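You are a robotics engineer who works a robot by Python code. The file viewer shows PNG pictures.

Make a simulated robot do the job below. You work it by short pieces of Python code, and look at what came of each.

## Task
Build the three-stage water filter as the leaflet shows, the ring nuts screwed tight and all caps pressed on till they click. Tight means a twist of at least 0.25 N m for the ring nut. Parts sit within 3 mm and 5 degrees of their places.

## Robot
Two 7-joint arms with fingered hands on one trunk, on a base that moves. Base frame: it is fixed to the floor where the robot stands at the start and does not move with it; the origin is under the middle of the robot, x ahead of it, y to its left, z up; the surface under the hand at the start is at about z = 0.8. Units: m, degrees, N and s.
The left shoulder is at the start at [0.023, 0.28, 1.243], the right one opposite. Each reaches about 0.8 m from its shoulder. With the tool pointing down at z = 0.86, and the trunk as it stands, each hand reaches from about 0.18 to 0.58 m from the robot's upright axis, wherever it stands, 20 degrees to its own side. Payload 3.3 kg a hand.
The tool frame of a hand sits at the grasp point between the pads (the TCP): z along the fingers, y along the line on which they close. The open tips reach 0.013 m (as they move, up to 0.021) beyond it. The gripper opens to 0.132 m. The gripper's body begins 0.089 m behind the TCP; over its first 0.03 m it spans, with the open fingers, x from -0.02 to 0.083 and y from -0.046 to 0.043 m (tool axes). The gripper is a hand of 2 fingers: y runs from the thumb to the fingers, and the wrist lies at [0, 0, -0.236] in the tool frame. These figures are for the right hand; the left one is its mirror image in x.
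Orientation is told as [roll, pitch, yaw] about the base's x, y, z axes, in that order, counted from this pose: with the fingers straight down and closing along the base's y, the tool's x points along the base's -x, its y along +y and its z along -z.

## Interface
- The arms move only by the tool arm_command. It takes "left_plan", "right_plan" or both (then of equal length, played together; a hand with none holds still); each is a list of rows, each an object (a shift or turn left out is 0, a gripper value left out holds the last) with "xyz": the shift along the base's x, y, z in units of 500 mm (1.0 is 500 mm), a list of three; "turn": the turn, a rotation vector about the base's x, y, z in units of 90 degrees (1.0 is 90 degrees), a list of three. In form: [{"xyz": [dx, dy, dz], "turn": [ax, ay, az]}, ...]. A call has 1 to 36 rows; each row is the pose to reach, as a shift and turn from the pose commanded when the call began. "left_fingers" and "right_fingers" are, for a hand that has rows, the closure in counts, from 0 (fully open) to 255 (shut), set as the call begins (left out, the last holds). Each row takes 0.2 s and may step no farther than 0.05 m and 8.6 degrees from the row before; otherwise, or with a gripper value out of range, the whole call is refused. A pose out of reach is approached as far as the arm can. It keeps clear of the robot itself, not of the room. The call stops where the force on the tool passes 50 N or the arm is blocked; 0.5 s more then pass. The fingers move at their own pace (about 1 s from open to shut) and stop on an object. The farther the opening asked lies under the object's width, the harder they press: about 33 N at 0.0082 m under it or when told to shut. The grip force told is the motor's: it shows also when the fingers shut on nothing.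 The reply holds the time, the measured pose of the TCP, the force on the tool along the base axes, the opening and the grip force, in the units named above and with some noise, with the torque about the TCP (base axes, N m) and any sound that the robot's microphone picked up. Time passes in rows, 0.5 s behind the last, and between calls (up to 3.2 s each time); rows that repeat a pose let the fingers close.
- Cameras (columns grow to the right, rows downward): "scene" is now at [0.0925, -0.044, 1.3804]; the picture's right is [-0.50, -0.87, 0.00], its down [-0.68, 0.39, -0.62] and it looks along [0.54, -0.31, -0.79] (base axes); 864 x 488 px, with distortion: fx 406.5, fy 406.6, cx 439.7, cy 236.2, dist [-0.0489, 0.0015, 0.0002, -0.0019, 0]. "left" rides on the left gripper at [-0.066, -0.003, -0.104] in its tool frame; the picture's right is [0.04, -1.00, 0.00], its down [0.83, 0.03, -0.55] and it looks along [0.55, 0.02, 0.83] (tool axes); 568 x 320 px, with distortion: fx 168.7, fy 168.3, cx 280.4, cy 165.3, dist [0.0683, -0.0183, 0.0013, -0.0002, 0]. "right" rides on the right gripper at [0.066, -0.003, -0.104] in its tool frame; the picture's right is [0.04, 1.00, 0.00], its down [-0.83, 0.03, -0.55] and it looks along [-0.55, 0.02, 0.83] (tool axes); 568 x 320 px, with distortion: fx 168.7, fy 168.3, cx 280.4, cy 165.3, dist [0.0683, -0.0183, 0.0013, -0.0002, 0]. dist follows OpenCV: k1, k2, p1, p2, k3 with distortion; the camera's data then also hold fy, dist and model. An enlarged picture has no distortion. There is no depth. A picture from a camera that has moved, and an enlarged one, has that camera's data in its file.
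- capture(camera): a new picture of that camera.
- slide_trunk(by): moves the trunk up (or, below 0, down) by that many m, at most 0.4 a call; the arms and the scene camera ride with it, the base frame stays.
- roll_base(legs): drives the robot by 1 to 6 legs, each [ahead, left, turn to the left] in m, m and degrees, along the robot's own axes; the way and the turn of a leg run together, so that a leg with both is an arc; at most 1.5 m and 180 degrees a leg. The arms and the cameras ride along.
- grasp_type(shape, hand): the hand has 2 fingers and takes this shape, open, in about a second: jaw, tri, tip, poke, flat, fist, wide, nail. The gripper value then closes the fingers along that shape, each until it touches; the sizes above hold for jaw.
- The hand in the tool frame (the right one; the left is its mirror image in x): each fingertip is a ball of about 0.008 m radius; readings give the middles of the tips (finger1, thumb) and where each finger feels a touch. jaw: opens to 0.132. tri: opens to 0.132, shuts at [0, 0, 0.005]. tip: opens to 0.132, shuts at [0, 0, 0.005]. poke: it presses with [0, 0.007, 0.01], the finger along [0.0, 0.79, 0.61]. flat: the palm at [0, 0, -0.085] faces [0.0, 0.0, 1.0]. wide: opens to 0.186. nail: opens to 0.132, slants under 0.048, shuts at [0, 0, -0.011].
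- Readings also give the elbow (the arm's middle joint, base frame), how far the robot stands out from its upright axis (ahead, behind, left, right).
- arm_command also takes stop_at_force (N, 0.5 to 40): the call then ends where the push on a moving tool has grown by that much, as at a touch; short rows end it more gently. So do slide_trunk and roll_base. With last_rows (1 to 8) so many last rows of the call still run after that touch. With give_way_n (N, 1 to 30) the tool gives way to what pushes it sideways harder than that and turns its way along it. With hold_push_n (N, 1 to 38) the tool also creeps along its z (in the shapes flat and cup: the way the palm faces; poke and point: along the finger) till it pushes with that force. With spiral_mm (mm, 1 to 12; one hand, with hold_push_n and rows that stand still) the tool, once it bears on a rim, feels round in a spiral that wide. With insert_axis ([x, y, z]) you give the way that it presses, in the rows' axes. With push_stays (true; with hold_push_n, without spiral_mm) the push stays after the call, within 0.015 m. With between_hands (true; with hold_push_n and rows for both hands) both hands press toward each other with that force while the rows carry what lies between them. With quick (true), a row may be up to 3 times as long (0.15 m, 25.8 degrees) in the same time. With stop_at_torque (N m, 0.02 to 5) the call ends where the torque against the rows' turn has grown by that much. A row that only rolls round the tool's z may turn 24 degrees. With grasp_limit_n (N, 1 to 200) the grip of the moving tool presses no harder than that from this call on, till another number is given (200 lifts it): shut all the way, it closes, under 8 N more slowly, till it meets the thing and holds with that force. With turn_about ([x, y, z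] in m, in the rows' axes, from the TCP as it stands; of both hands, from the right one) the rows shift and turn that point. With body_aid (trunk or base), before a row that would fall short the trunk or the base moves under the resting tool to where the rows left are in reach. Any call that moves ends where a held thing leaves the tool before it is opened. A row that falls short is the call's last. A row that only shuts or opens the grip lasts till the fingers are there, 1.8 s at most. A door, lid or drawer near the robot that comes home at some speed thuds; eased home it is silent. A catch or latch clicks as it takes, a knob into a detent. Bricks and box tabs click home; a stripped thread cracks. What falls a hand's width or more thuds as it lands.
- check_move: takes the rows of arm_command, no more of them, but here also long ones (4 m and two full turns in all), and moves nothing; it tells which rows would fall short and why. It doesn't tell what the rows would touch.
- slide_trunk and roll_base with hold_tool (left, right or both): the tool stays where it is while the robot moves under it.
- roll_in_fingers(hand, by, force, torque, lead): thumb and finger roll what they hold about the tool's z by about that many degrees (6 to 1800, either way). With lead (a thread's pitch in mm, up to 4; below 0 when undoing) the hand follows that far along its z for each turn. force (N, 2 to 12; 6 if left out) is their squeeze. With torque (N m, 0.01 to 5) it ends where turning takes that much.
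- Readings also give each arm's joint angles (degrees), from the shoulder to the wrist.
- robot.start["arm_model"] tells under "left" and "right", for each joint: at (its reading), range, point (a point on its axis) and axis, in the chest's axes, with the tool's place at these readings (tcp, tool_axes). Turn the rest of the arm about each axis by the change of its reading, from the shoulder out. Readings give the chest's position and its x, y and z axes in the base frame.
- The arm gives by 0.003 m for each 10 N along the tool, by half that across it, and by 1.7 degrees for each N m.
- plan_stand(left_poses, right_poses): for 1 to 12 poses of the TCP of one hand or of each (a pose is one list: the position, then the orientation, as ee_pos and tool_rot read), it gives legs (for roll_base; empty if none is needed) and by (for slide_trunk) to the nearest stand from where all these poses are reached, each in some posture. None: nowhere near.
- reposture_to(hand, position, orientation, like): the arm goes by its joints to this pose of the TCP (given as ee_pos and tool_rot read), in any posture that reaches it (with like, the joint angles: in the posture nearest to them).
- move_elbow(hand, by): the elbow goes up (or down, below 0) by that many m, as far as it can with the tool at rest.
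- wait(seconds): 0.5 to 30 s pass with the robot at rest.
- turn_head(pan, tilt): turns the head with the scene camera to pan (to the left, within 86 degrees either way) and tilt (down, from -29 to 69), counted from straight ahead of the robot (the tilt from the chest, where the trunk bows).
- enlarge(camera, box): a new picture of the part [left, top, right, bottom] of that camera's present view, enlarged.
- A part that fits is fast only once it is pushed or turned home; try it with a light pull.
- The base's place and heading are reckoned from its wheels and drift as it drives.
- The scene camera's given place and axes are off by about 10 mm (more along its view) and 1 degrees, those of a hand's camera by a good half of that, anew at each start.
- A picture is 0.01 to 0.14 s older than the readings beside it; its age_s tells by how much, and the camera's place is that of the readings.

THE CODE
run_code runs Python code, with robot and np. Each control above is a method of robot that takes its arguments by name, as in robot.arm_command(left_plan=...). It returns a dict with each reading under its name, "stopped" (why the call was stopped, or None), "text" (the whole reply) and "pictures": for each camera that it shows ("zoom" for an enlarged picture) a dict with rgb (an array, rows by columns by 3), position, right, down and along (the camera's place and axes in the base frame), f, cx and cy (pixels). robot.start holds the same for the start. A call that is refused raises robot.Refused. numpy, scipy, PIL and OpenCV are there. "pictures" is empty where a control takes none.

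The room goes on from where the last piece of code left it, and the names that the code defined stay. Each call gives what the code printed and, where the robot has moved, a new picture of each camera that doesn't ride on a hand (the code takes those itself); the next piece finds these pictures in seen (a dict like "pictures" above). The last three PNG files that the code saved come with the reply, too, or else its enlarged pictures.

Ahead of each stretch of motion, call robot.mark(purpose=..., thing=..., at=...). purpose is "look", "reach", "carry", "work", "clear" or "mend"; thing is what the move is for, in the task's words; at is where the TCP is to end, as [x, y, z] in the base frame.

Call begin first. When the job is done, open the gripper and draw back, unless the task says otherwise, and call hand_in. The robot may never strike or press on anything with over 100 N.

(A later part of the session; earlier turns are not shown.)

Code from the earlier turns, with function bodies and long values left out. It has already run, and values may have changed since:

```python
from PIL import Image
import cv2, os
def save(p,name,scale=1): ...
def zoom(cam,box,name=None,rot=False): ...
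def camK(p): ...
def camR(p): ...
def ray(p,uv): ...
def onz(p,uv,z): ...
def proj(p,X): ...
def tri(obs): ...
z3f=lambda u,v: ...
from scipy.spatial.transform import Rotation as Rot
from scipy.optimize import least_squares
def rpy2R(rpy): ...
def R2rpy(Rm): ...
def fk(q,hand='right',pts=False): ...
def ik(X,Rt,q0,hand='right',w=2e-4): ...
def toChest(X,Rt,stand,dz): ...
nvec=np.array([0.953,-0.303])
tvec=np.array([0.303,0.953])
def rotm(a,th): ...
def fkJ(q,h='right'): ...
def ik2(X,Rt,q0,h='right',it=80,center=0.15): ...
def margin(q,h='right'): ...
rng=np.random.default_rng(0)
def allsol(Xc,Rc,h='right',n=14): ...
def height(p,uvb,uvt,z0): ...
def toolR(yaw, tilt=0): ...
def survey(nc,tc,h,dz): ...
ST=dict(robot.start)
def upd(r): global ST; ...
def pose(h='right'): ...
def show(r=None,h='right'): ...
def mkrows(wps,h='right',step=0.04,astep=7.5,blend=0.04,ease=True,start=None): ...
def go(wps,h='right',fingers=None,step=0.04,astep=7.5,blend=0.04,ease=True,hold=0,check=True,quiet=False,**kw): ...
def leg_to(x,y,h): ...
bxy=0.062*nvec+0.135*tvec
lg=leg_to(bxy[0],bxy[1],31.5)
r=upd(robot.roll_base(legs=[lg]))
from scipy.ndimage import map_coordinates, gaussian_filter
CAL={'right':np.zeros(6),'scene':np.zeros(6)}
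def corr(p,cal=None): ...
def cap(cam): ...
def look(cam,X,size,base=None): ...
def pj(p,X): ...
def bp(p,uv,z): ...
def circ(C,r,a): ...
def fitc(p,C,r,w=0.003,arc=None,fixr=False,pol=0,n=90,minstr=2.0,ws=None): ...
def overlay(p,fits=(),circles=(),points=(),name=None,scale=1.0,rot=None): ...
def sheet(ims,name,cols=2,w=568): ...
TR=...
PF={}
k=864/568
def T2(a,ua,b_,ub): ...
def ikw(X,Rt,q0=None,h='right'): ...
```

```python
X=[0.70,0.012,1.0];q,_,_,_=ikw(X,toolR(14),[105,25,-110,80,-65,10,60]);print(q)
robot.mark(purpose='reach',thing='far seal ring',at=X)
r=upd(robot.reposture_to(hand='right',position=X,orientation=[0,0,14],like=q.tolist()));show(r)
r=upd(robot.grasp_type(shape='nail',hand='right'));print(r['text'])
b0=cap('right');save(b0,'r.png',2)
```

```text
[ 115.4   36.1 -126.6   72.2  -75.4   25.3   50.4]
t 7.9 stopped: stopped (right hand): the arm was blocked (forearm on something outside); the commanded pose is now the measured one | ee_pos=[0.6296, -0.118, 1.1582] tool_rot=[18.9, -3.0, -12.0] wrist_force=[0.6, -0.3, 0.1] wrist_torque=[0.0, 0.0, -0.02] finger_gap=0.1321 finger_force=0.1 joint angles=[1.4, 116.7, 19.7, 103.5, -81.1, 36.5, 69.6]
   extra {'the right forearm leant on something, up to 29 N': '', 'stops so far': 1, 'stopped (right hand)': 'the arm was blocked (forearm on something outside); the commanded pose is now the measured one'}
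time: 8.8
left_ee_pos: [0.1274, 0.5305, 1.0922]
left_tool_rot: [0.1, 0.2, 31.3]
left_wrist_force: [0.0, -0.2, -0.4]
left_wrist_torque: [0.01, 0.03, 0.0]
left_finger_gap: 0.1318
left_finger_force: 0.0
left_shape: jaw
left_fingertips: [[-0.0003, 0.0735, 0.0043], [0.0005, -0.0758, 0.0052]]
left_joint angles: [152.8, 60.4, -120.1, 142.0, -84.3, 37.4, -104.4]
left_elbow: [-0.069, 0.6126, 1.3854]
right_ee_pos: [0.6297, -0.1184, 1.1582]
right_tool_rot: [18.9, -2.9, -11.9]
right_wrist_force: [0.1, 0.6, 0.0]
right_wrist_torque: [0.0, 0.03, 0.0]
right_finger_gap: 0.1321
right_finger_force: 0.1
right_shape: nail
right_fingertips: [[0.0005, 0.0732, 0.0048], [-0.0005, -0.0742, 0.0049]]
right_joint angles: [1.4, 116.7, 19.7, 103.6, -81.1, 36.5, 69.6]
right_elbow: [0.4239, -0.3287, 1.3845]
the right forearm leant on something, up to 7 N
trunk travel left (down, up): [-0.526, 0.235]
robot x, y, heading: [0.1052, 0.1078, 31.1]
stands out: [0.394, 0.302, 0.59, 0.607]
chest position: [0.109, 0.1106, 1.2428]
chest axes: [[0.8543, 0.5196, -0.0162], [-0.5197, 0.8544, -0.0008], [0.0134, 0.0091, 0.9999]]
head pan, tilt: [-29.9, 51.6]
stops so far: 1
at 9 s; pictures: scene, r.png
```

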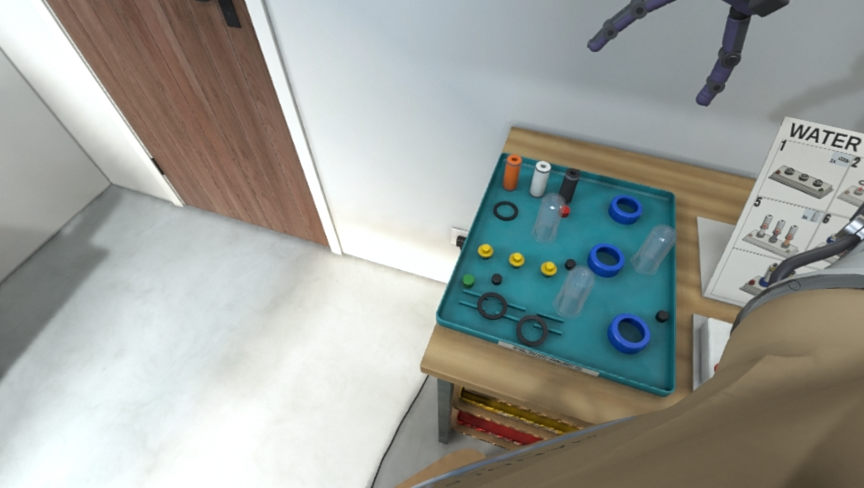

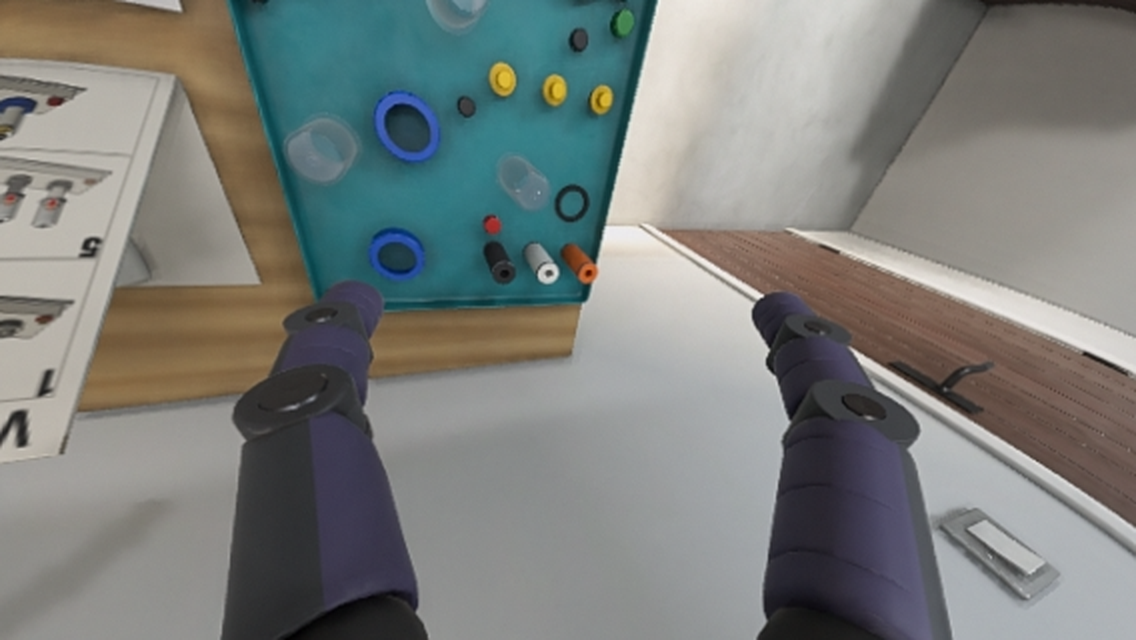

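```python
robot.mark(purpose='mend',thing='look at what the right forearm touched above the table',at=ST['right_ee_pos'])
r=upd(robot.turn_head(pan=-55,tilt=8));show(r)
```

```text
t 10.3 stopped: None | ee_pos=[0.631, -0.1173, 1.1581] tool_rot=[18.9, -2.9, -11.9] wrist_force=[-0.3, -0.1, -0.3] wrist_torque=[-0.02, -0.01, 0.01] finger_gap=0.1321 finger_force=0.1 joint angles=[1.6, 116.7, 19.6, 103.5, -81.2, 36.5, 69.5]
   extra {'the right forearm leant on something, up to 8 N': '', 'stops so far': 1}
at 10 s; pictures: scene
```

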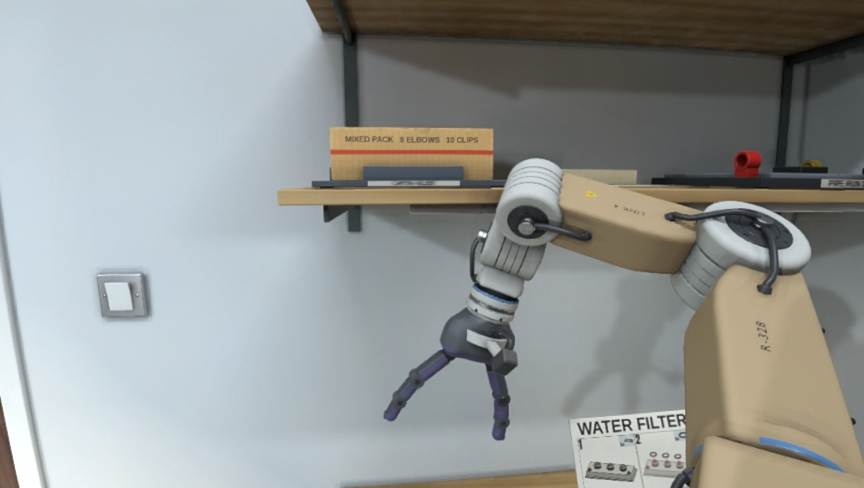

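```python
SU=cap('scene');print(SU['position'],SU['along'])
def armpts(q,h='right',st=None):
    st=st or ST
    Cp=np.array(st['chest position']);Ca=np.array(st['chest axes']).T
    x,r,J,P=fkJ(np.array(q,float),h);return (Ca@np.vstack([P,x]).T).T+Cp
NT=lambda X:np.c_[np.atleast_2d(X)[:,:2]@nvec,np.atleast_2d(X)[:,:2]@tvec,np.atleast_2d(X)[:,2]]
print(NT(armpts(ST['right_joint angles'])))
def onn(p,uv,n):
    o,v=ray(p,uv);return o+v*(n-o[:2]@nvec)/(v[:2]@nvec)
for n in [0.68,0.72]:
    print(n,NT(np.array([onn(SU,uv,n) for uv in [(279,190),(279,205),(490,188),(490,203),(860,188),(860,201)]])))
print('wall',NT(np.array([onn(SU,uv,0.955) for uv in [(353,230),(345,35),(322,32),(790,215)]])))
print('leaflet top',NT(np.array([onn(SU,(570,419),n) for n in (0.68,0.72)])))
z=zoom('scene',[260,110,620,290],'z1.png')
z=zoom('scene',[560,110,864,290],'z2.png')
```

```text
[0.2167 0.0742 1.4593] [ 0.9071 -0.3973 -0.1387]
[[ 0.2412  0.011   1.244 ]
 [ 0.291  -0.0323  1.244 ]
 [ 0.3493 -0.084   1.2835]
 [ 0.4999 -0.1817  1.3843]
 [ 0.5873 -0.01    1.4383]
 [ 0.6293 -0.0012  1.3819]
 [ 0.6303  0.0169  1.33  ]
 [ 0.6341  0.0768  1.1589]]
0.68 [[ 0.68    0.2745  1.4469]
 [ 0.68    0.2754  1.4292]
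 [ 0.68    0.0216  1.4489]
 [ 0.68    0.0213  1.4303]
 [ 0.68   -0.5374  1.4531]
 [ 0.68   -0.5405  1.4341]]
0.72 [[ 0.72    0.2857  1.4458]
 [ 0.72    0.2866  1.4268]
 [ 0.72    0.0124  1.448 ]
 [ 0.72    0.012   1.428 ]
 [ 0.72   -0.5918  1.4526]
 [ 0.72   -0.5951  1.4321]]
wall [[ 0.955   0.2192  1.3646]
 [ 0.955   0.2253  1.7151]
 [ 0.955   0.2654  1.7192]
 [ 0.955  -0.7229  1.3882]]
leaflet top [[ 0.68   -0.0998  1.1293]
 [ 0.72   -0.1189  1.1027]]
at 10 s; pictures: z1.png, z2.png
```

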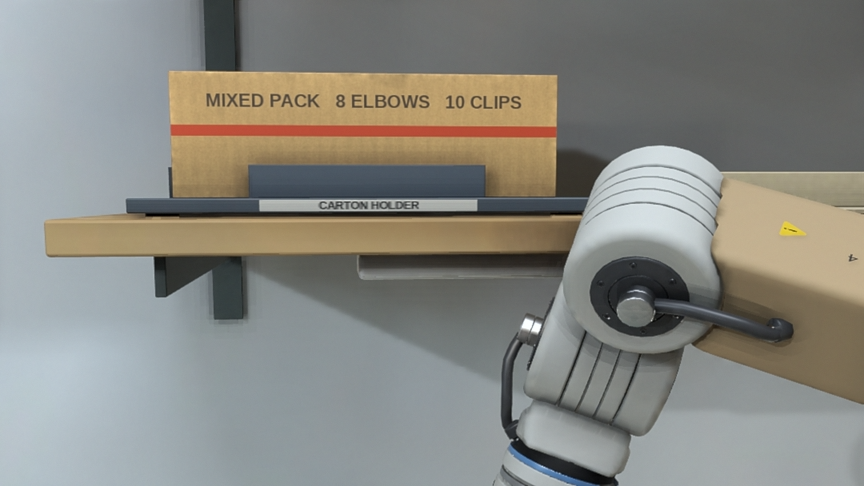

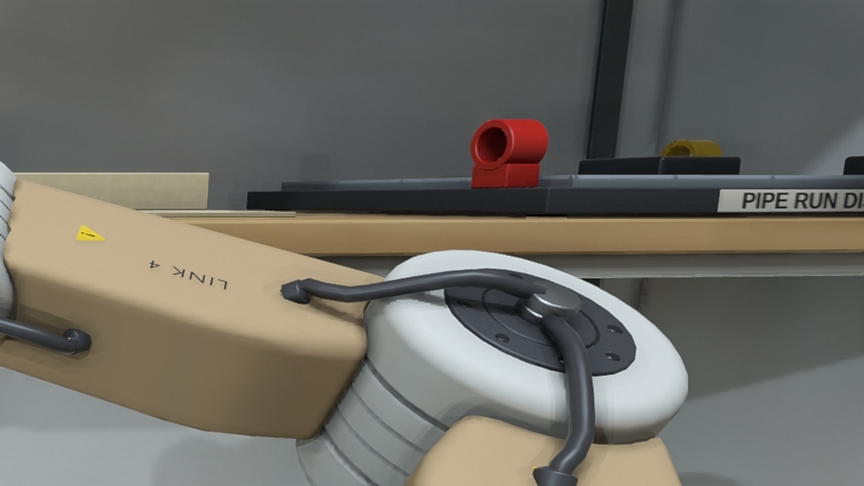

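```python
def XY(n,t,z): return np.r_[n*nvec+t*tvec,z]
def shelfclear(P):
    # distance of elbow, forearm and wrist centres from the shelf block (n>0.65, z>1.41)
    Q=NT(np.array([P[3],(P[3]+P[4])/2,P[4],P[5],P[6]]))
    return np.hypot(np.clip(0.65-Q[:,0],0,None),np.clip(1.41-Q[:,2],0,None)).min()
def simjoint(q0,q1,pr=True):
    out=[]
    for s in np.linspace(0,1,11):
        P=armpts(np.array(q0)+(np.array(q1)-np.array(q0))*s);out.append(shelfclear(P))
        if pr: print(round(s,1),'tcp',NT(P[7])[0].round(3),'j5',NT(P[4])[0].round(3),'clear',round(out[-1],3))
    return min(out)
qg=ikw((0.695,0.012,0.98),toolR(14),[105,25,-110,80,-65,10,60])[0];print(qg)
for n,t,z in [(0.52,0.03,1.03),(0.50,-0.03,1.02)]:
    qa=ikw(XY(n,t,z),toolR(0));print(n,t,z,qa)
    print(robot.check_move(right_plan=mkrows([(XY(0.58,0.07,1.14),None),(XY(n,t,z),toolR(0))]))['text'])
    simjoint(qa[0],qg)
```

```text
[ 112.4   37.3 -124.4   73.8  -74.5   22.3   51.6]
0.52 0.03 1.03 (array([ -1.5, 126.1,   2.2, 142.1, -59.7,  20.9,  90.6]), np.float64(0.0), np.float64(0.0), 2)
every row is in reach
right fingertips at the last pose, as now bent (base frame): [[0.504, -0.057, 1.025], [0.504, -0.205, 1.025]]
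0.0 tcp [0.52 0.03 1.03] j5 [0.496 0.022 1.333] clear 0.159
0.1 tcp [0.54  0.035 1.021] j5 [ 0.532 -0.01   1.321] clear 0.148
0.2 tcp [0.551 0.046 1.002] j5 [ 0.563 -0.033  1.295] clear 0.144
0.3 tcp [0.554 0.067 0.979] j5 [ 0.59  -0.038  1.261] clear 0.161
0.4 tcp [0.549 0.097 0.955] j5 [ 0.611 -0.023  1.227] clear 0.187
0.5 tcp [0.541 0.131 0.935] j5 [0.627 0.01  1.199] clear 0.211
0.6 tcp [0.535 0.163 0.92 ] j5 [0.637 0.055 1.184] clear 0.22
0.7 tcp [0.539 0.19  0.912] j5 [0.641 0.105 1.185] clear 0.21
0.8 tcp [0.559 0.208 0.915] j5 [0.641 0.153 1.202] clear 0.186
0.9 tcp [0.6   0.219 0.934] j5 [0.638 0.194 1.234] clear 0.154
1.0 tcp [0.658 0.222 0.98 ] j5 [0.632 0.225 1.282] clear 0.121
0.5 -0.03 1.02 (array([ 19.7, 128.4, -23.2, 144. , -58. ,  17.8,  81.5]), np.float64(0.0338), np.float64(5.4), 0)
right hand would fall short: row 7, 8 (row 7: joint 2, 4 at its end (1 is at the shoulder); short by 0.031 m and 4.0 degrees; the last pose is in reach with the trunk moved by -0.1 m; with body_aid the robot looks for a place from which the rows are in reach)
right fingertips at the last pose, as now bent (base frame): [[0.466, -0.108, 1.015], [0.467, -0.256, 1.015]]
0.0 tcp [ 0.532 -0.024  1.03 ] j5 [ 0.496 -0.035  1.332] clear 0.172
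0.1 tcp [ 0.543 -0.005  1.011] j5 [ 0.528 -0.055  1.311] clear 0.157
0.2 tcp [0.549 0.019 0.988] j5 [ 0.558 -0.062  1.281] clear 0.158
0.3 tcp [0.55  0.05  0.965] j5 [ 0.585 -0.054  1.249] clear 0.173
0.4 tcp [0.548 0.084 0.944] j5 [ 0.608 -0.029  1.22 ] clear 0.195
0.5 tcp [0.545 0.119 0.927] j5 [0.625 0.008 1.199] clear 0.208
0.6 tcp [0.545 0.15  0.916] j5 [0.636 0.054 1.189] clear 0.209
0.7 tcp [0.553 0.176 0.912] j5 [0.642 0.102 1.192] clear 0.197
0.8 tcp [0.574 0.196 0.917] j5 [0.643 0.149 1.209] clear 0.175
0.9 tcp [0.61  0.212 0.938] j5 [0.639 0.191 1.239] clear 0.148
1.0 tcp [0.658 0.222 0.98 ] j5 [0.632 0.225 1.282] clear 0.121
at 10 s; pictures: scene
```

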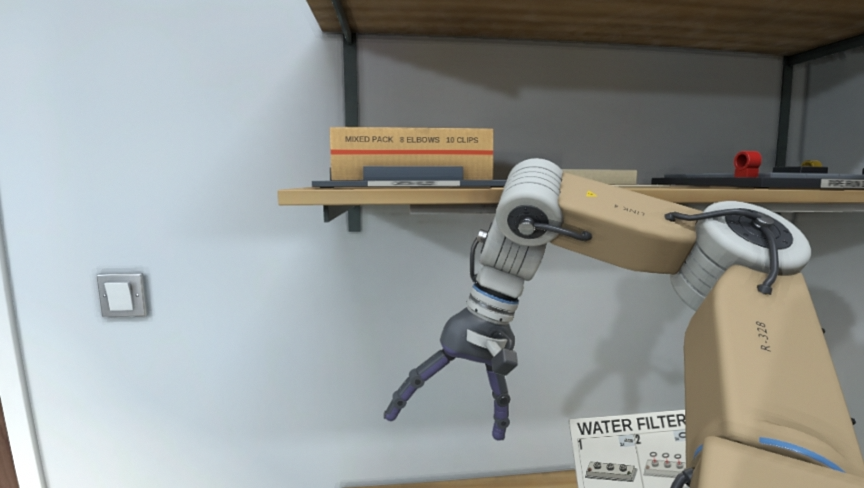

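```python
def stats(q0,q1):
    Ps=[armpts(np.array(q0)+(np.array(q1)-np.array(q0))*s) for s in np.linspace(0,1,15)]
    return min(shelfclear(P) for P in Ps),min(P[7,2] for P in Ps),min(NT(P[7])[0,1] for P in Ps)
res=[]
G={}
for ne,te,ze in [(0.6,0.2,1.02),(0.62,0.22,1.0),(0.58,0.2,1.04),(0.64,0.22,0.99)]:
    G[ne,te,ze]=ikw(XY(ne,te,ze),toolR(14),[105,25,-110,80,-65,10,60])
for n,t,z in [(0.52,0.05,1.09),(0.52,0.08,1.12),(0.5,0.08,1.14),(0.55,0.05,1.09),(0.55,0.08,1.06),(0.53,0.04,1.14)]:
    qa=ikw(XY(n,t,z),toolR(0))
    for k_,g in G.items():
        print((n,t,z),qa[0],qa[1],k_,np.round(stats(qa[0],g[0]),3))
```

```text
(0.52, 0.05, 1.09) [  1.3 130.3  13.1 137.3 -64.5  35.   91.4] 0.0 (0.6, 0.2, 1.02) [0.105 0.983 0.047]
(0.52, 0.05, 1.09) [  1.3 130.3  13.1 137.3 -64.5  35.   91.4] 0.0 (0.62, 0.22, 1.0) [0.112 0.96  0.049]
(0.52, 0.05, 1.09) [  1.3 130.3  13.1 137.3 -64.5  35.   91.4] 0.0 (0.58, 0.2, 1.04) [0.105 1.001 0.046]
(0.52, 0.05, 1.09) [  1.3 130.3  13.1 137.3 -64.5  35.   91.4] 0.0 (0.64, 0.22, 0.99) [0.112 0.947 0.049]
(0.52, 0.08, 1.12) [ -4.2 133.7  23.6 131.4 -66.6  40.9  93. ] 0.0 (0.6, 0.2, 1.02) [0.101 0.989 0.061]
(0.52, 0.08, 1.12) [ -4.2 133.7  23.6 131.4 -66.6  40.9  93. ] 0.0 (0.62, 0.22, 1.0) [0.095 0.966 0.064]
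(0.52, 0.08, 1.12) [ -4.2 133.7  23.6 131.4 -66.6  40.9  93. ] 0.0 (0.58, 0.2, 1.04) [0.104 1.008 0.061]
(0.52, 0.08, 1.12) [ -4.2 133.7  23.6 131.4 -66.6  40.9  93. ] 0.0 (0.64, 0.22, 0.99) [0.091 0.952 0.064]
(0.5, 0.08, 1.14) [ -1.  134.8  27.4 133.3 -67.5  45.9  96.4] 0.0 (0.6, 0.2, 1.02) [0.102 0.995 0.066]
(0.5, 0.08, 1.14) [ -1.  134.8  27.4 133.3 -67.5  45.9  96.4] 0.0 (0.62, 0.22, 1.0) [0.093 0.972 0.07 ]
(0.5, 0.08, 1.14) [ -1.  134.8  27.4 133.3 -67.5  45.9  96.4] 0.0 (0.58, 0.2, 1.04) [0.105 1.014 0.066]
(0.5, 0.08, 1.14) [ -1.  134.8  27.4 133.3 -67.5  45.9  96.4] 0.0 (0.64, 0.22, 0.99) [0.088 0.959 0.071]
(0.55, 0.05, 1.09) [ -1.4 131.   10.1 130.  -65.   34.4  83.8] 0.0 (0.6, 0.2, 1.02) [0.105 0.976 0.037]
(0.55, 0.05, 1.09) [ -1.4 131.   10.1 130.  -65.   34.4  83.8] 0.0 (0.62, 0.22, 1.0) [0.103 0.953 0.039]
(0.55, 0.05, 1.09) [ -1.4 131.   10.1 130.  -65.   34.4  83.8] 0.0 (0.58, 0.2, 1.04) [0.105 0.994 0.038]
(0.55, 0.05, 1.09) [ -1.4 131.   10.1 130.  -65.   34.4  83.8] 0.0 (0.64, 0.22, 0.99) [0.1   0.94  0.039]
(0.55, 0.08, 1.06) [-14.2 129.7  18.5 129.2 -63.1  28.3  89.3] 0.0 (0.6, 0.2, 1.02) [0.105 0.966 0.05 ]
(0.55, 0.08, 1.06) [-14.2 129.7  18.5 129.2 -63.1  28.3  89.3] 0.0 (0.62, 0.22, 1.0) [0.107 0.943 0.051]
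(0.55, 0.08, 1.06) [-14.2 129.7  18.5 129.2 -63.1  28.3  89.3] 0.0 (0.58, 0.2, 1.04) [0.105 0.984 0.053]
(0.55, 0.08, 1.06) [-14.2 129.7  18.5 129.2 -63.1  28.3  89.3] 0.0 (0.64, 0.22, 0.99) [0.104 0.929 0.05 ]
(0.53, 0.04, 1.14) [  7.8 135.2  11.7 130.2 -68.7  45.1  82.4] 0.0 (0.6, 0.2, 1.02) [0.1   0.991 0.033]
(0.53, 0.04, 1.14) [  7.8 135.2  11.7 130.2 -68.7  45.1  82.4] 0.0 (0.62, 0.22, 1.0) [0.094 0.969 0.036]
(0.53, 0.04, 1.14) [  7.8 135.2  11.7 130.2 -68.7  45.1  82.4] 0.0 (0.58, 0.2, 1.04) [0.103 1.01  0.033]
(0.53, 0.04, 1.14) [  7.8 135.2  11.7 130.2 -68.7  45.1  82.4] 0.0 (0.64, 0.22, 0.99) [0.09  0.956 0.036]
at 10 s; pictures: none, as the robot has not moved
```

```python
Xa=XY(0.51,0.06,1.10)
robot.mark(purpose='mend',thing='back the right forearm away from the wall shelf',at=Xa.tolist())
r=go([(XY(0.595,0.075,1.15),None),(Xa,toolR(0))],step=0.03)
Xe=XY(0.6,0.2,1.02);qg=ikw(Xe,toolR(14),[105,25,-110,80,-65,10,60])[0]
simjoint(ST['right_joint angles'],qg)
```

```text
t 12.5 stopped: None | ee_pos=[0.504, -0.1004, 1.1012] tool_rot=[0.2, -0.2, 0.2] wrist_force=[0.0, 0.7, -0.4] wrist_torque=[-0.01, -0.04, 0.03] finger_gap=0.1321 finger_force=0.2 joint angles=[2.1, 130.2, 18.3, 139.4, -65.9, 37.7, 95.2]
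   extra {"right joints allow a turn about the tool's z of": [70.0, -260.0], 'the right forearm leant on something, up to 6 N': '', 'stops so far': 1}
0.0 tcp [0.507 0.054 1.104] j5 [0.465 0.036 1.396] clear 0.161
0.1 tcp [0.525 0.053 1.097] j5 [ 0.501 -0.005  1.387] clear 0.138
0.2 tcp [0.534 0.061 1.082] j5 [ 0.532 -0.034  1.364] clear 0.126
0.3 tcp [0.534 0.08  1.062] j5 [ 0.56  -0.045  1.331] clear 0.119
0.4 tcp [0.527 0.11  1.041] j5 [ 0.583 -0.033  1.298] clear 0.131
0.5 tcp [0.515 0.143 1.023] j5 [ 0.598 -0.002  1.272] clear 0.147
0.6 tcp [0.503 0.174 1.008] j5 [0.605 0.042 1.259] clear 0.158
0.7 tcp [0.498 0.197 0.996] j5 [0.603 0.091 1.258] clear 0.159
0.8 tcp [0.509 0.209 0.989] j5 [0.594 0.136 1.27 ] clear 0.151
0.9 tcp [0.543 0.21  0.993] j5 [0.583 0.172 1.291] clear 0.124
1.0 tcp [0.6  0.2  1.02] j5 [0.574 0.196 1.322] clear 0.104
at 13 s; pictures: scene
```

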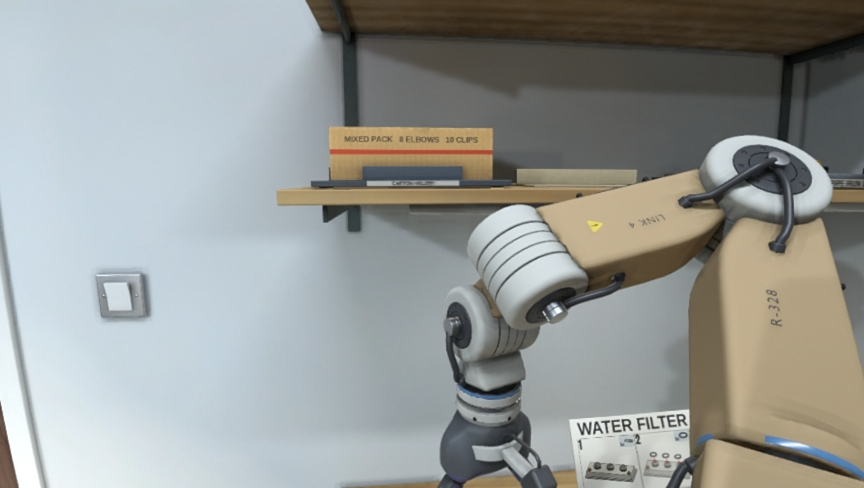

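```python
TR={'ring3':(0.712,0.014,0.822),'white':(0.752,-0.058,0.885),'nutfar':(0.718,-0.212,0.84),'nutmid':(0.599,-0.149,0.84),'nutnear':(0.47,-0.153,0.84),'green':(0.553,0.08,0.835),'plug1':(0.606,0.05,0.845),'ring1':(0.507,0.044,0.83)}
def snapset(tag,cam,targets,size=0.09,store=PF):
    b0=cap(cam);pc=corr(b0);H,W=b0['rgb'].shape[:2]
    for k_,X in targets.items():
        if np.dot(np.array(X)-pc['position'],pc['along'])<0.03: continue
        u=proj(pc,X)[0]
        if 8<u[0]<W-8 and 8<u[1]<H-8: store[cam,tag,k_]=look(cam,X,size,b0)
    store[cam,tag,'full']=b0
    return b0
snapset(1,'right',TR)
robot.mark(purpose='reach',thing='far seal ring',at=Xe.tolist())
r=upd(robot.reposture_to(hand='right',position=Xe.tolist(),orientation=[0,0,14],like=qg.tolist()));show(r)
if not r['stopped']:
    r=upd(robot.turn_head(pan=-38,tilt=48))
    b0=snapset(2,'right',TR);save(b0,'r.png',2)
```

```text
t 16.4 stopped: None | ee_pos=[0.6336, 0.0088, 1.0206] tool_rot=[-0.1, 0.1, 13.9] wrist_force=[0.6, 0.7, 0.0] wrist_torque=[0.0, -0.02, 0.01] finger_gap=0.1321 finger_force=0.1 joint angles=[123.1, 43.8, -122.5, 98.5, -77.9, 21.0, 67.7]
   extra {'stops so far': 1}
at 18 s; pictures: scene, r.png
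```

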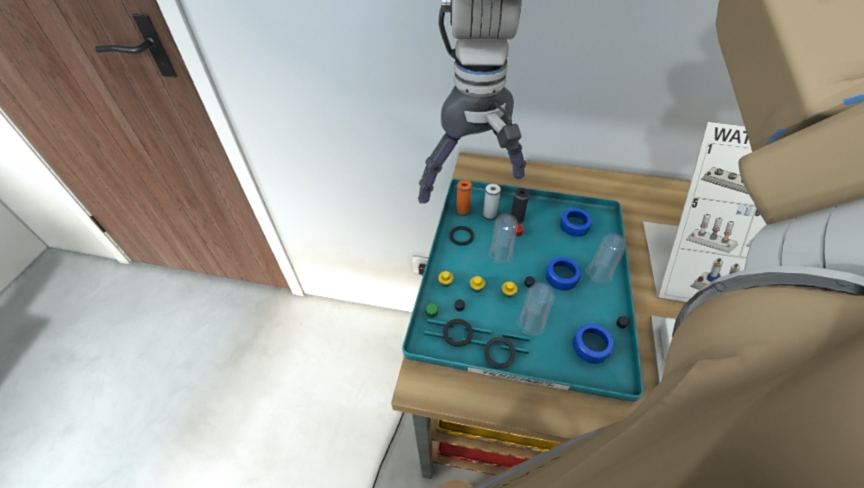

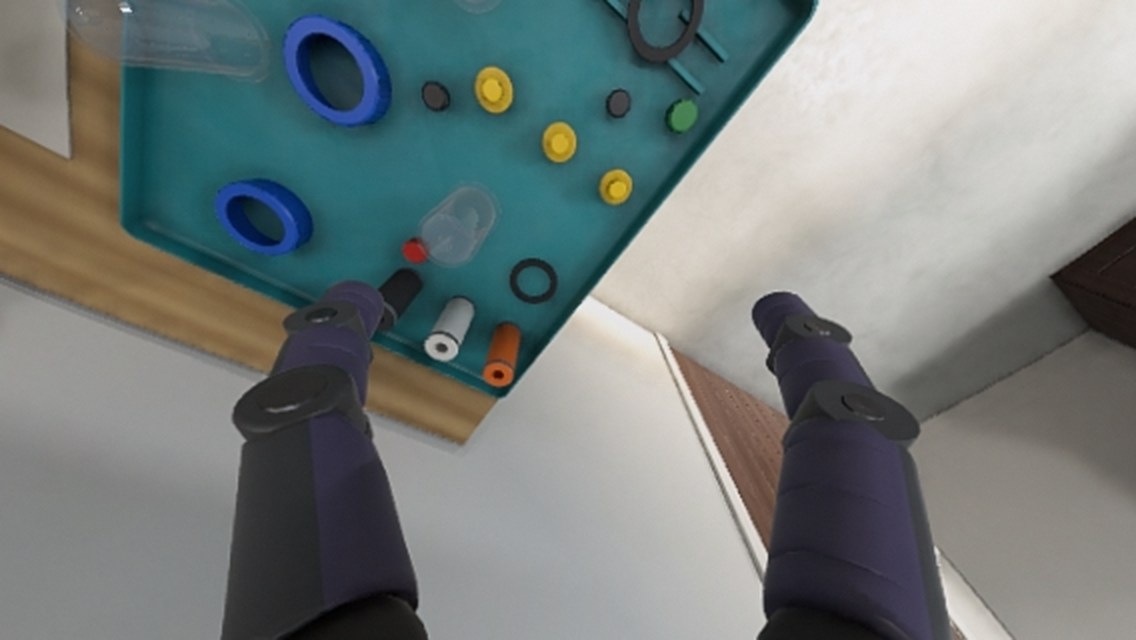

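```python
snapset(2,'scene',TR)
def rect(p,C,half,res=0.00025):
    pc=corr(p);g=np.arange(-half,half+1e-9,res);Xg,Yg=np.meshgrid(g,g)
    U=pj(pc,np.c_[C[0]+Xg.ravel(),C[1]+Yg.ravel(),np.full(Xg.size,C[2])]).astype(np.float32)
    return cv2.remap(p['rgb'],U[:,0].reshape(Xg.shape),U[:,1].reshape(Xg.shape),cv2.INTER_LINEAR,borderMode=cv2.BORDER_REPLICATE),g
def coarse(p,C,rs,search=0.012):
    """rs: list of (r,pol,arc). returns shifted centre"""
    rm=max(x[0] for x in rs);im,g=rect(p,C,rm+search+0.001);res=g[1]-g[0]
    im=gaussian_filter(im.astype(float),(1.5,1.5,0));gy,gx=np.gradient(im,axis=(0,1))
    d=np.array(C)-corr(p)['position'];az=np.arctan2(d[1],d[0]);ns=int(search/res);c0=len(g)//2;sc=np.zeros((2*ns+1,2*ns+1))
    for r,pol,arc in rs:
        arc=arc or (0,360)
        for a in az+np.radians(np.linspace(arc[0],arc[1],int((arc[1]-arc[0])/8))):
            i=c0+int(round(r*np.sin(a)/res));j=c0+int(round(r*np.cos(a)/res))
            G=gx[i-ns:i+ns+1,j-ns:j+ns+1]*np.cos(a)+gy[i-ns:i+ns+1,j-ns:j+ns+1]*np.sin(a)
            m=np.linalg.norm(G,axis=2)
            if pol: m=m*np.sign(G.sum(2)*pol)
            sc+=np.clip(m,-4,4)
    i,j=np.unravel_index(np.argmax(sc),sc.shape)
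    return np.array([C[0]+(j-ns)*res,C[1]+(i-ns)*res,C[2]])
SPEC={'ring':[(0.022,1,(-100,100)),(0.0155,-1,(90,270))],'nut':[(0.0195,1,None)],'plug':[(0.0125,-1,(-110,110))],'cart':[(0.005,1,None)]}
kind={'ring3':'ring','ring1':'ring','nutfar':'nut','nutmid':'nut','nutnear':'nut','plug1':'plug','white':'cart'}
OBS=[];ims=[]
for (cam,tag,k_),p in PF.items():
    if k_ not in kind: continue
    if (cam,tag,k_) in [('right',0,'white'),('right',0,'nutnear')]: continue
    try:
        C=coarse(p,TR[k_],SPEC[kind[k_]],0.016);fs=[]
        for i,(r_,pol,arc) in enumerate(SPEC[kind[k_]]):
            ft=fitc(p,C,r_,w=0.0015,arc=arc,pol=pol);ft.update(key=k_,sub=i,kind=kind[k_],tag=tag);fs.append(ft);OBS.append(ft)
            print(cam,tag,k_,i,ft['C'],round(ft['r'],4),round(ft['rms']*1e3,3),ft['n'])
        im=overlay(p,fs);cv2.putText(im,f'{cam}{tag}{k_}',(5,25),0,0.8,(255,255,255),2);ims.append(im)
    except Exception as e: print(cam,tag,k_,'fail',e)
sheet(ims[:16],'z1.png',4,420);sheet(ims[16:],'z2.png',4,420)
```

```text
scene 0 ring3 0 [0.7115 0.0076 0.822 ] 0.0232 0.055 49
scene 0 ring3 1 [0.7092 0.0063 0.822 ] 0.0142 0.125 32
scene 0 white 0 [ 0.7637 -0.0568  0.885 ] 0.0049 0.093 86
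scene 0 nutfar 0 [ 0.7135 -0.2146  0.84  ] 0.0198 0.055 90
scene 0 nutmid 0 [ 0.5977 -0.1509  0.84  ] 0.0198 0.05 90
scene 0 nutnear 0 [ 0.4651 -0.1554  0.84  ] 0.0198 0.044 90
scene 0 plug1 0 [0.6006 0.0524 0.845 ] 0.0122 0.058 47
scene 0 ring1 0 [0.5079 0.0451 0.83  ] 0.0232 0.056 45
scene 0 ring1 1 [0.507  0.0445 0.83  ] 0.0155 0.109 24
right 0 ring3 0 [0.7174 0.0057 0.822 ] 0.0238 0.06 50
right 0 ring3 1 [0.7158 0.0036 0.822 ] 0.0144 0.087 25
right 0 nutfar 0 [ 0.7209 -0.2233  0.84  ] 0.0206 0.084 90
right 0 nutmid 0 [ 0.6003 -0.1584  0.84  ] 0.0204 0.064 90
right 0 plug1 0 [0.6062 0.0489 0.845 ] 0.0124 0.042 55
right 0 ring1 0 [0.5095 0.0419 0.83  ] 0.023 0.145 21
right 0 ring1 1 [0.5094 0.0426 0.83  ] 0.0163 0.122 16
right 1 ring3 0 [0.7122 0.0037 0.822 ] 0.0237 0.054 50
right 1 ring3 1 [0.7114 0.0014 0.822 ] 0.0146 0.129 28
right 1 white 0 [ 0.7676 -0.0593  0.885 ] 0.0051 0.073 90
right 1 nutfar 0 [ 0.717  -0.2237  0.84  ] 0.0205 0.091 90
right 1 nutmid 0 [ 0.5965 -0.1591  0.84  ] 0.0204 0.073 86
right 1 nutnear 0 [ 0.4603 -0.1647  0.84  ] 0.0203 0.06 89
right 1 plug1 0 [0.601  0.0426 0.845 ] 0.0123 0.055 55
right 1 ring1 0 [0.5031 0.0392 0.83  ] 0.0236 0.053 43
right 1 ring1 1 [0.5032 0.0408 0.83  ] 0.0159 0.135 11
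right 2 ring3 0 [0.7152 0.0052 0.822 ] 0.0235 0.04 50
right 2 ring3 1 [0.717  0.0054 0.822 ] 0.0166 0.159 19
right 2 white 0 [ 0.7677 -0.0595  0.885 ] 0.0052 0.053 89
right 2 nutfar 0 [ 0.7181 -0.2208  0.84  ] 0.0203 0.071 90
right 2 nutmid 0 [ 0.5994 -0.1564  0.84  ] 0.0202 0.056 90
right 2 plug1 0 [0.6082 0.046  0.845 ] 0.0121 0.02 55
scene 2 ring3 0 [0.7127 0.0053 0.822 ] 0.0232 0.067 50
scene 2 ring3 1 [0.7102 0.0037 0.822 ] 0.0139 0.141 31
scene 2 white 0 [ 0.765  -0.0591  0.885 ] 0.0049 0.102 89
scene 2 nutfar 0 [ 0.7147 -0.2172  0.84  ] 0.0198 0.052 90
scene 2 nutmid 0 [ 0.5988 -0.1533  0.84  ] 0.0198 0.043 90
scene 2 nutnear 0 [ 0.4661 -0.1579  0.84  ] 0.0199 0.045 90
scene 2 plug1 0 [0.602  0.0498 0.845 ] 0.0122 0.069 48
scene 2 ring1 0 [0.5089 0.0427 0.83  ] 0.0232 0.05 44
scene 2 ring1 1 [0.5087 0.0428 0.83  ] 0.0164 0.044 40
at 18 s; pictures: z1.png, z2.png
```

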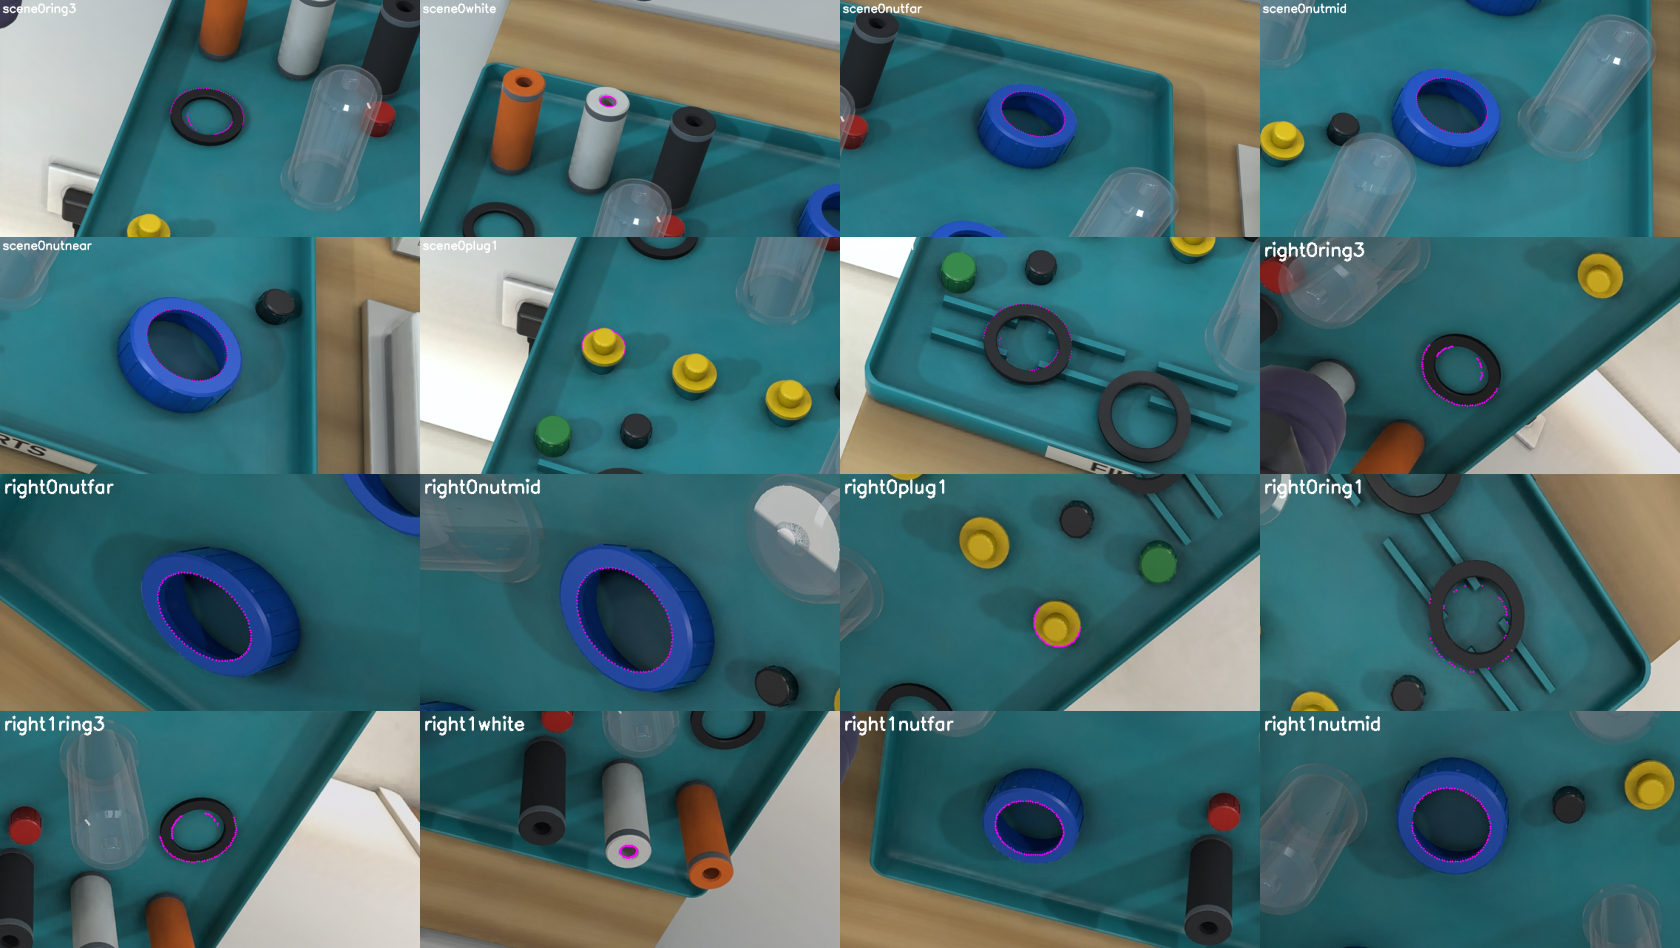

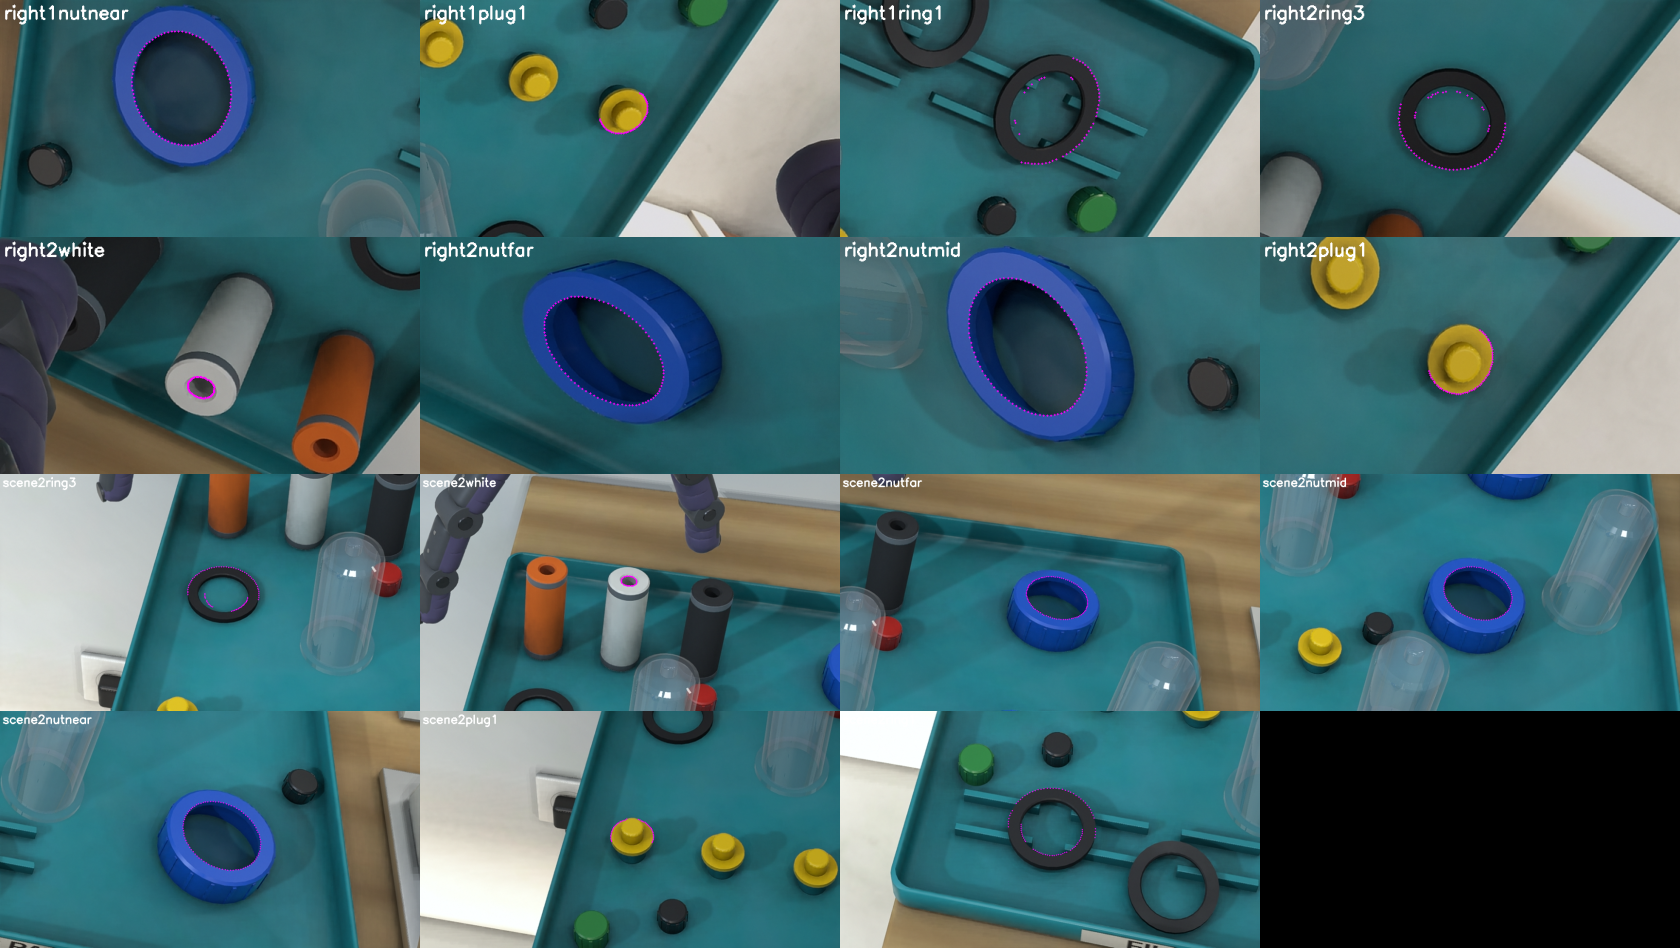

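```python
def BA(obs,X0,fixcal=False,jit=(0.0004,0.0008),prior=None,pr=True,fs=True,extra=None,R0=None):
    keys=sorted({o['key'] for o in obs});rk=sorted({(o['kind'],o['sub']) for o in obs});tg=sorted({(o['p']['cam'],o['tag']) for o in obs},key=str)
    r0={k_:np.median([o['r'] for o in obs if (o['kind'],o['sub'])==k_]) for k_ in rk}
    x0=np.r_[CAL['right'],CAL['scene'],0,0,np.concatenate([X0[k_] for k_ in keys]),[r0[k_] for k_ in rk],np.zeros(6*len(tg))]
    iK=14;iR=iK+3*len(keys);iT=iR+len(rk)
    pre=[]
    for o in obs:
        p=o['p'];Rm=camR(p).T;u,_,vt=np.linalg.svd(Rm);E=o['E'][::max(1,len(o['E'])//20)]
        pre.append((u@vt,np.array(p['position']),np.c_[(E[:,0]-p['cx'])/p['f'],(E[:,1]-p['cy'])/p['f']],0 if p['cam']=='right' else 1,iK+3*keys.index(o['key']),iR+rk.index((o['kind'],o['sub'])),iT+6*tg.index((p['cam'],o['tag']))))
    def f(x,parts=False):
        out=[]
        RC=[Rot.from_rotvec(x[6*c:6*c+3]).as_matrix() for c in(0,1)]
        RJ=Rot.from_rotvec(x[iT:].reshape(-1,6)[:,:3]).as_matrix()
        for Rm,o_,xy,c,ik_,ir,it in pre:
            v=np.c_[xy/(1+x[12+c]),np.ones(len(xy))]@(RJ[(it-iT)//6]@Rm@RC[c]).T;o2=o_+Rm@x[6*c+3:6*c+6]+x[it+3:it+6]
            B=o2+v*((x[ik_+2]-o2[2])/v[:,2])[:,None]
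            out.append((np.linalg.norm(B[:,:2]-x[ik_:ik_+2],axis=1)-x[ir])/0.00015)
        if parts: return out
        J=x[iT:].reshape(-1,6)
        if fixcal: pri=np.r_[(x[:12]-x0[:12])/1e-5]
        else: pri=np.r_[x[:3]/0.01,x[3:6]/0.005,x[6:9]/0.017,x[9:12]/0.01]
        ex=extra({k_:x[iK+3*i:iK+3*i+3] for i,k_ in enumerate(keys)},x) if extra else []
        return np.r_[np.concatenate(out),pri,x[12:14]/(0.005 if fs else 1e-6),(J[:,:3]/jit[1]).ravel(),(J[:,3:]/jit[0]).ravel(),ex]
    s=least_squares(f,x0,x_scale=1e-3,method='lm');x=s.x
    sd=np.sqrt(np.diag(np.linalg.pinv(s.jac.T@s.jac)))
    Xs={k_:x[iK+3*i:iK+3*i+3] for i,k_ in enumerate(keys)}
    if pr:
        print('cost',round(s.cost,1),'n',len(s.fun))
        for c,nm in enumerate(['right','scene']): print(nm,'rot deg',np.degrees(x[6*c:6*c+3]),'shift mm',x[6*c+3:6*c+6]*1e3,'sd',np.degrees(sd[6*c:6*c+3]).round(2),(sd[6*c+3:6*c+6]*1e3).round(1),'fscale',round(x[12+c],4))
        for i,k_ in enumerate(keys): print(' ',k_,Xs[k_],(sd[iK+3*i:iK+3*i+3]*1e3).round(1))
        print(' radii',{k_:round(float(x[iR+i]),5) for i,k_ in enumerate(rk)})
        for i,t in enumerate(tg): print('  jit',t,np.degrees(x[iT+6*i:iT+6*i+3]).round(3),(x[iT+6*i+3:iT+6*i+6]*1e3).round(2))
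        print(' worst',sorted([(round(float(np.sqrt((e**2).mean())*0.15),2),o['p']['cam'],o['tag'],o['key']) for e,o in zip(f(x,True),obs)],key=lambda t:-t[0])[:4])
    return x,Xs
OBSF=[o for o in OBS if o['sub']==0 and o['key']!='ring1']
x,Xs=BA(OBSF,TR)
```

```text
cost 64.6 n 690
right rot deg [0.4476 0.1756 0.5936] shift mm [-1.8912  3.2566  6.471 ] sd [0.07 0.12 0.19] [1.5 2.6 3.5] fscale 0.0016
scene rot deg [-0.0383 -0.3792  0.0418] shift mm [  0.5229   1.9532 -18.1577] sd [0.07 0.15 0.18] [1.3 2.9 3.4] fscale -0.002
  nutfar [ 0.7247 -0.2259  0.8262] [2.2 2.2 4.3]
  nutmid [ 0.6032 -0.1597  0.8266] [1.8 1.8 4.3]
  nutnear [ 0.4642 -0.1646  0.8272] [1.6 1.5 4.3]
  plug1 [0.6154 0.0516 0.8196] [1.7 1.8 4.3]
  ring3 [0.724  0.0064 0.8061] [2.  2.1 4.3]
  white [ 0.7742 -0.06    0.8764] [2.2 2.3 4.3]
 radii {('cart', 0): 0.00515, ('nut', 0): 0.02074, ('plug', 0): 0.01306, ('ring', 0): 0.02437}
  jit ('right', 0) [-0.003 -0.012 -0.04 ] [-0.05 -0.03 -0.27]
  jit ('right', 1) [ 0.044 -0.039  0.004] [-0.09 -0.04 -0.33]
  jit ('right', 2) [-0.043  0.042  0.034] [0.18 0.08 0.58]
  jit ('scene', 0) [ 0.007 -0.006  0.008] [-0.07  0.08 -0.07]
  jit ('scene', 2) [-0.005  0.007 -0.008] [ 0.03 -0.08  0.09]
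 worst [(0.12, 'scene', 2, 'white'), (0.11, 'scene', 0, 'white'), (0.08, 'right', 1, 'ring3'), (0.08, 'right', 2, 'ring3')]
at 18 s; pictures: none, as the robot has not moved
```

```python
CAL['right']=x[:6].copy();CAL['scene']=x[6:12].copy();TR.update(Xs)
p=PF['right',2,'full'];pc=corr(p)
print('orange top',onz(pc,(249,187),0.876),'bowl base',onz(pc,(235,104),0.805),'wall',[onz(pc,u,0.82) for u in [(300,138),(270,177)]])
Xh=np.array([0.716,0.006,0.925])
robot.mark(purpose='reach',thing='far seal ring',at=[0.724,0.006,0.807])
r=go([(Xh,toolR(14))],fingers=145,step=0.035)
print(ST['right_fingertips'])
b0=snapset(3,'right',TR,0.07);save(b0,'r.png',2)
z=look('scene',Xh+[0,0,-0.03],0.26);save(z,'z1.png')
```

```text
orange top [ 0.7913 -0.0068  0.876 ] bowl base [ 0.669  -0.0642  0.805 ] wall [array([0.693 , 0.0658, 0.82  ]), array([0.7996, 0.0331, 0.82  ])]
t 19.3 stopped: None | ee_pos=[0.7152, 0.0068, 0.925] tool_rot=[0.0, 0.1, 14.0] wrist_force=[0.3, 0.8, 0.0] wrist_torque=[0.0, -0.01, 0.03] finger_gap=0.0622 finger_force=6.7 joint angles=[105.7, 35.8, -128.7, 67.9, -66.1, 22.1, 50.0]
   extra {"right joints allow a turn about the tool's z of": [130.0, -230.0], 'stops so far': 1}
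[[-0.0002, 0.036, -0.004], [0.0006, -0.0413, 0.0009]]
at 19 s; pictures: scene, r.png, z1.png
```

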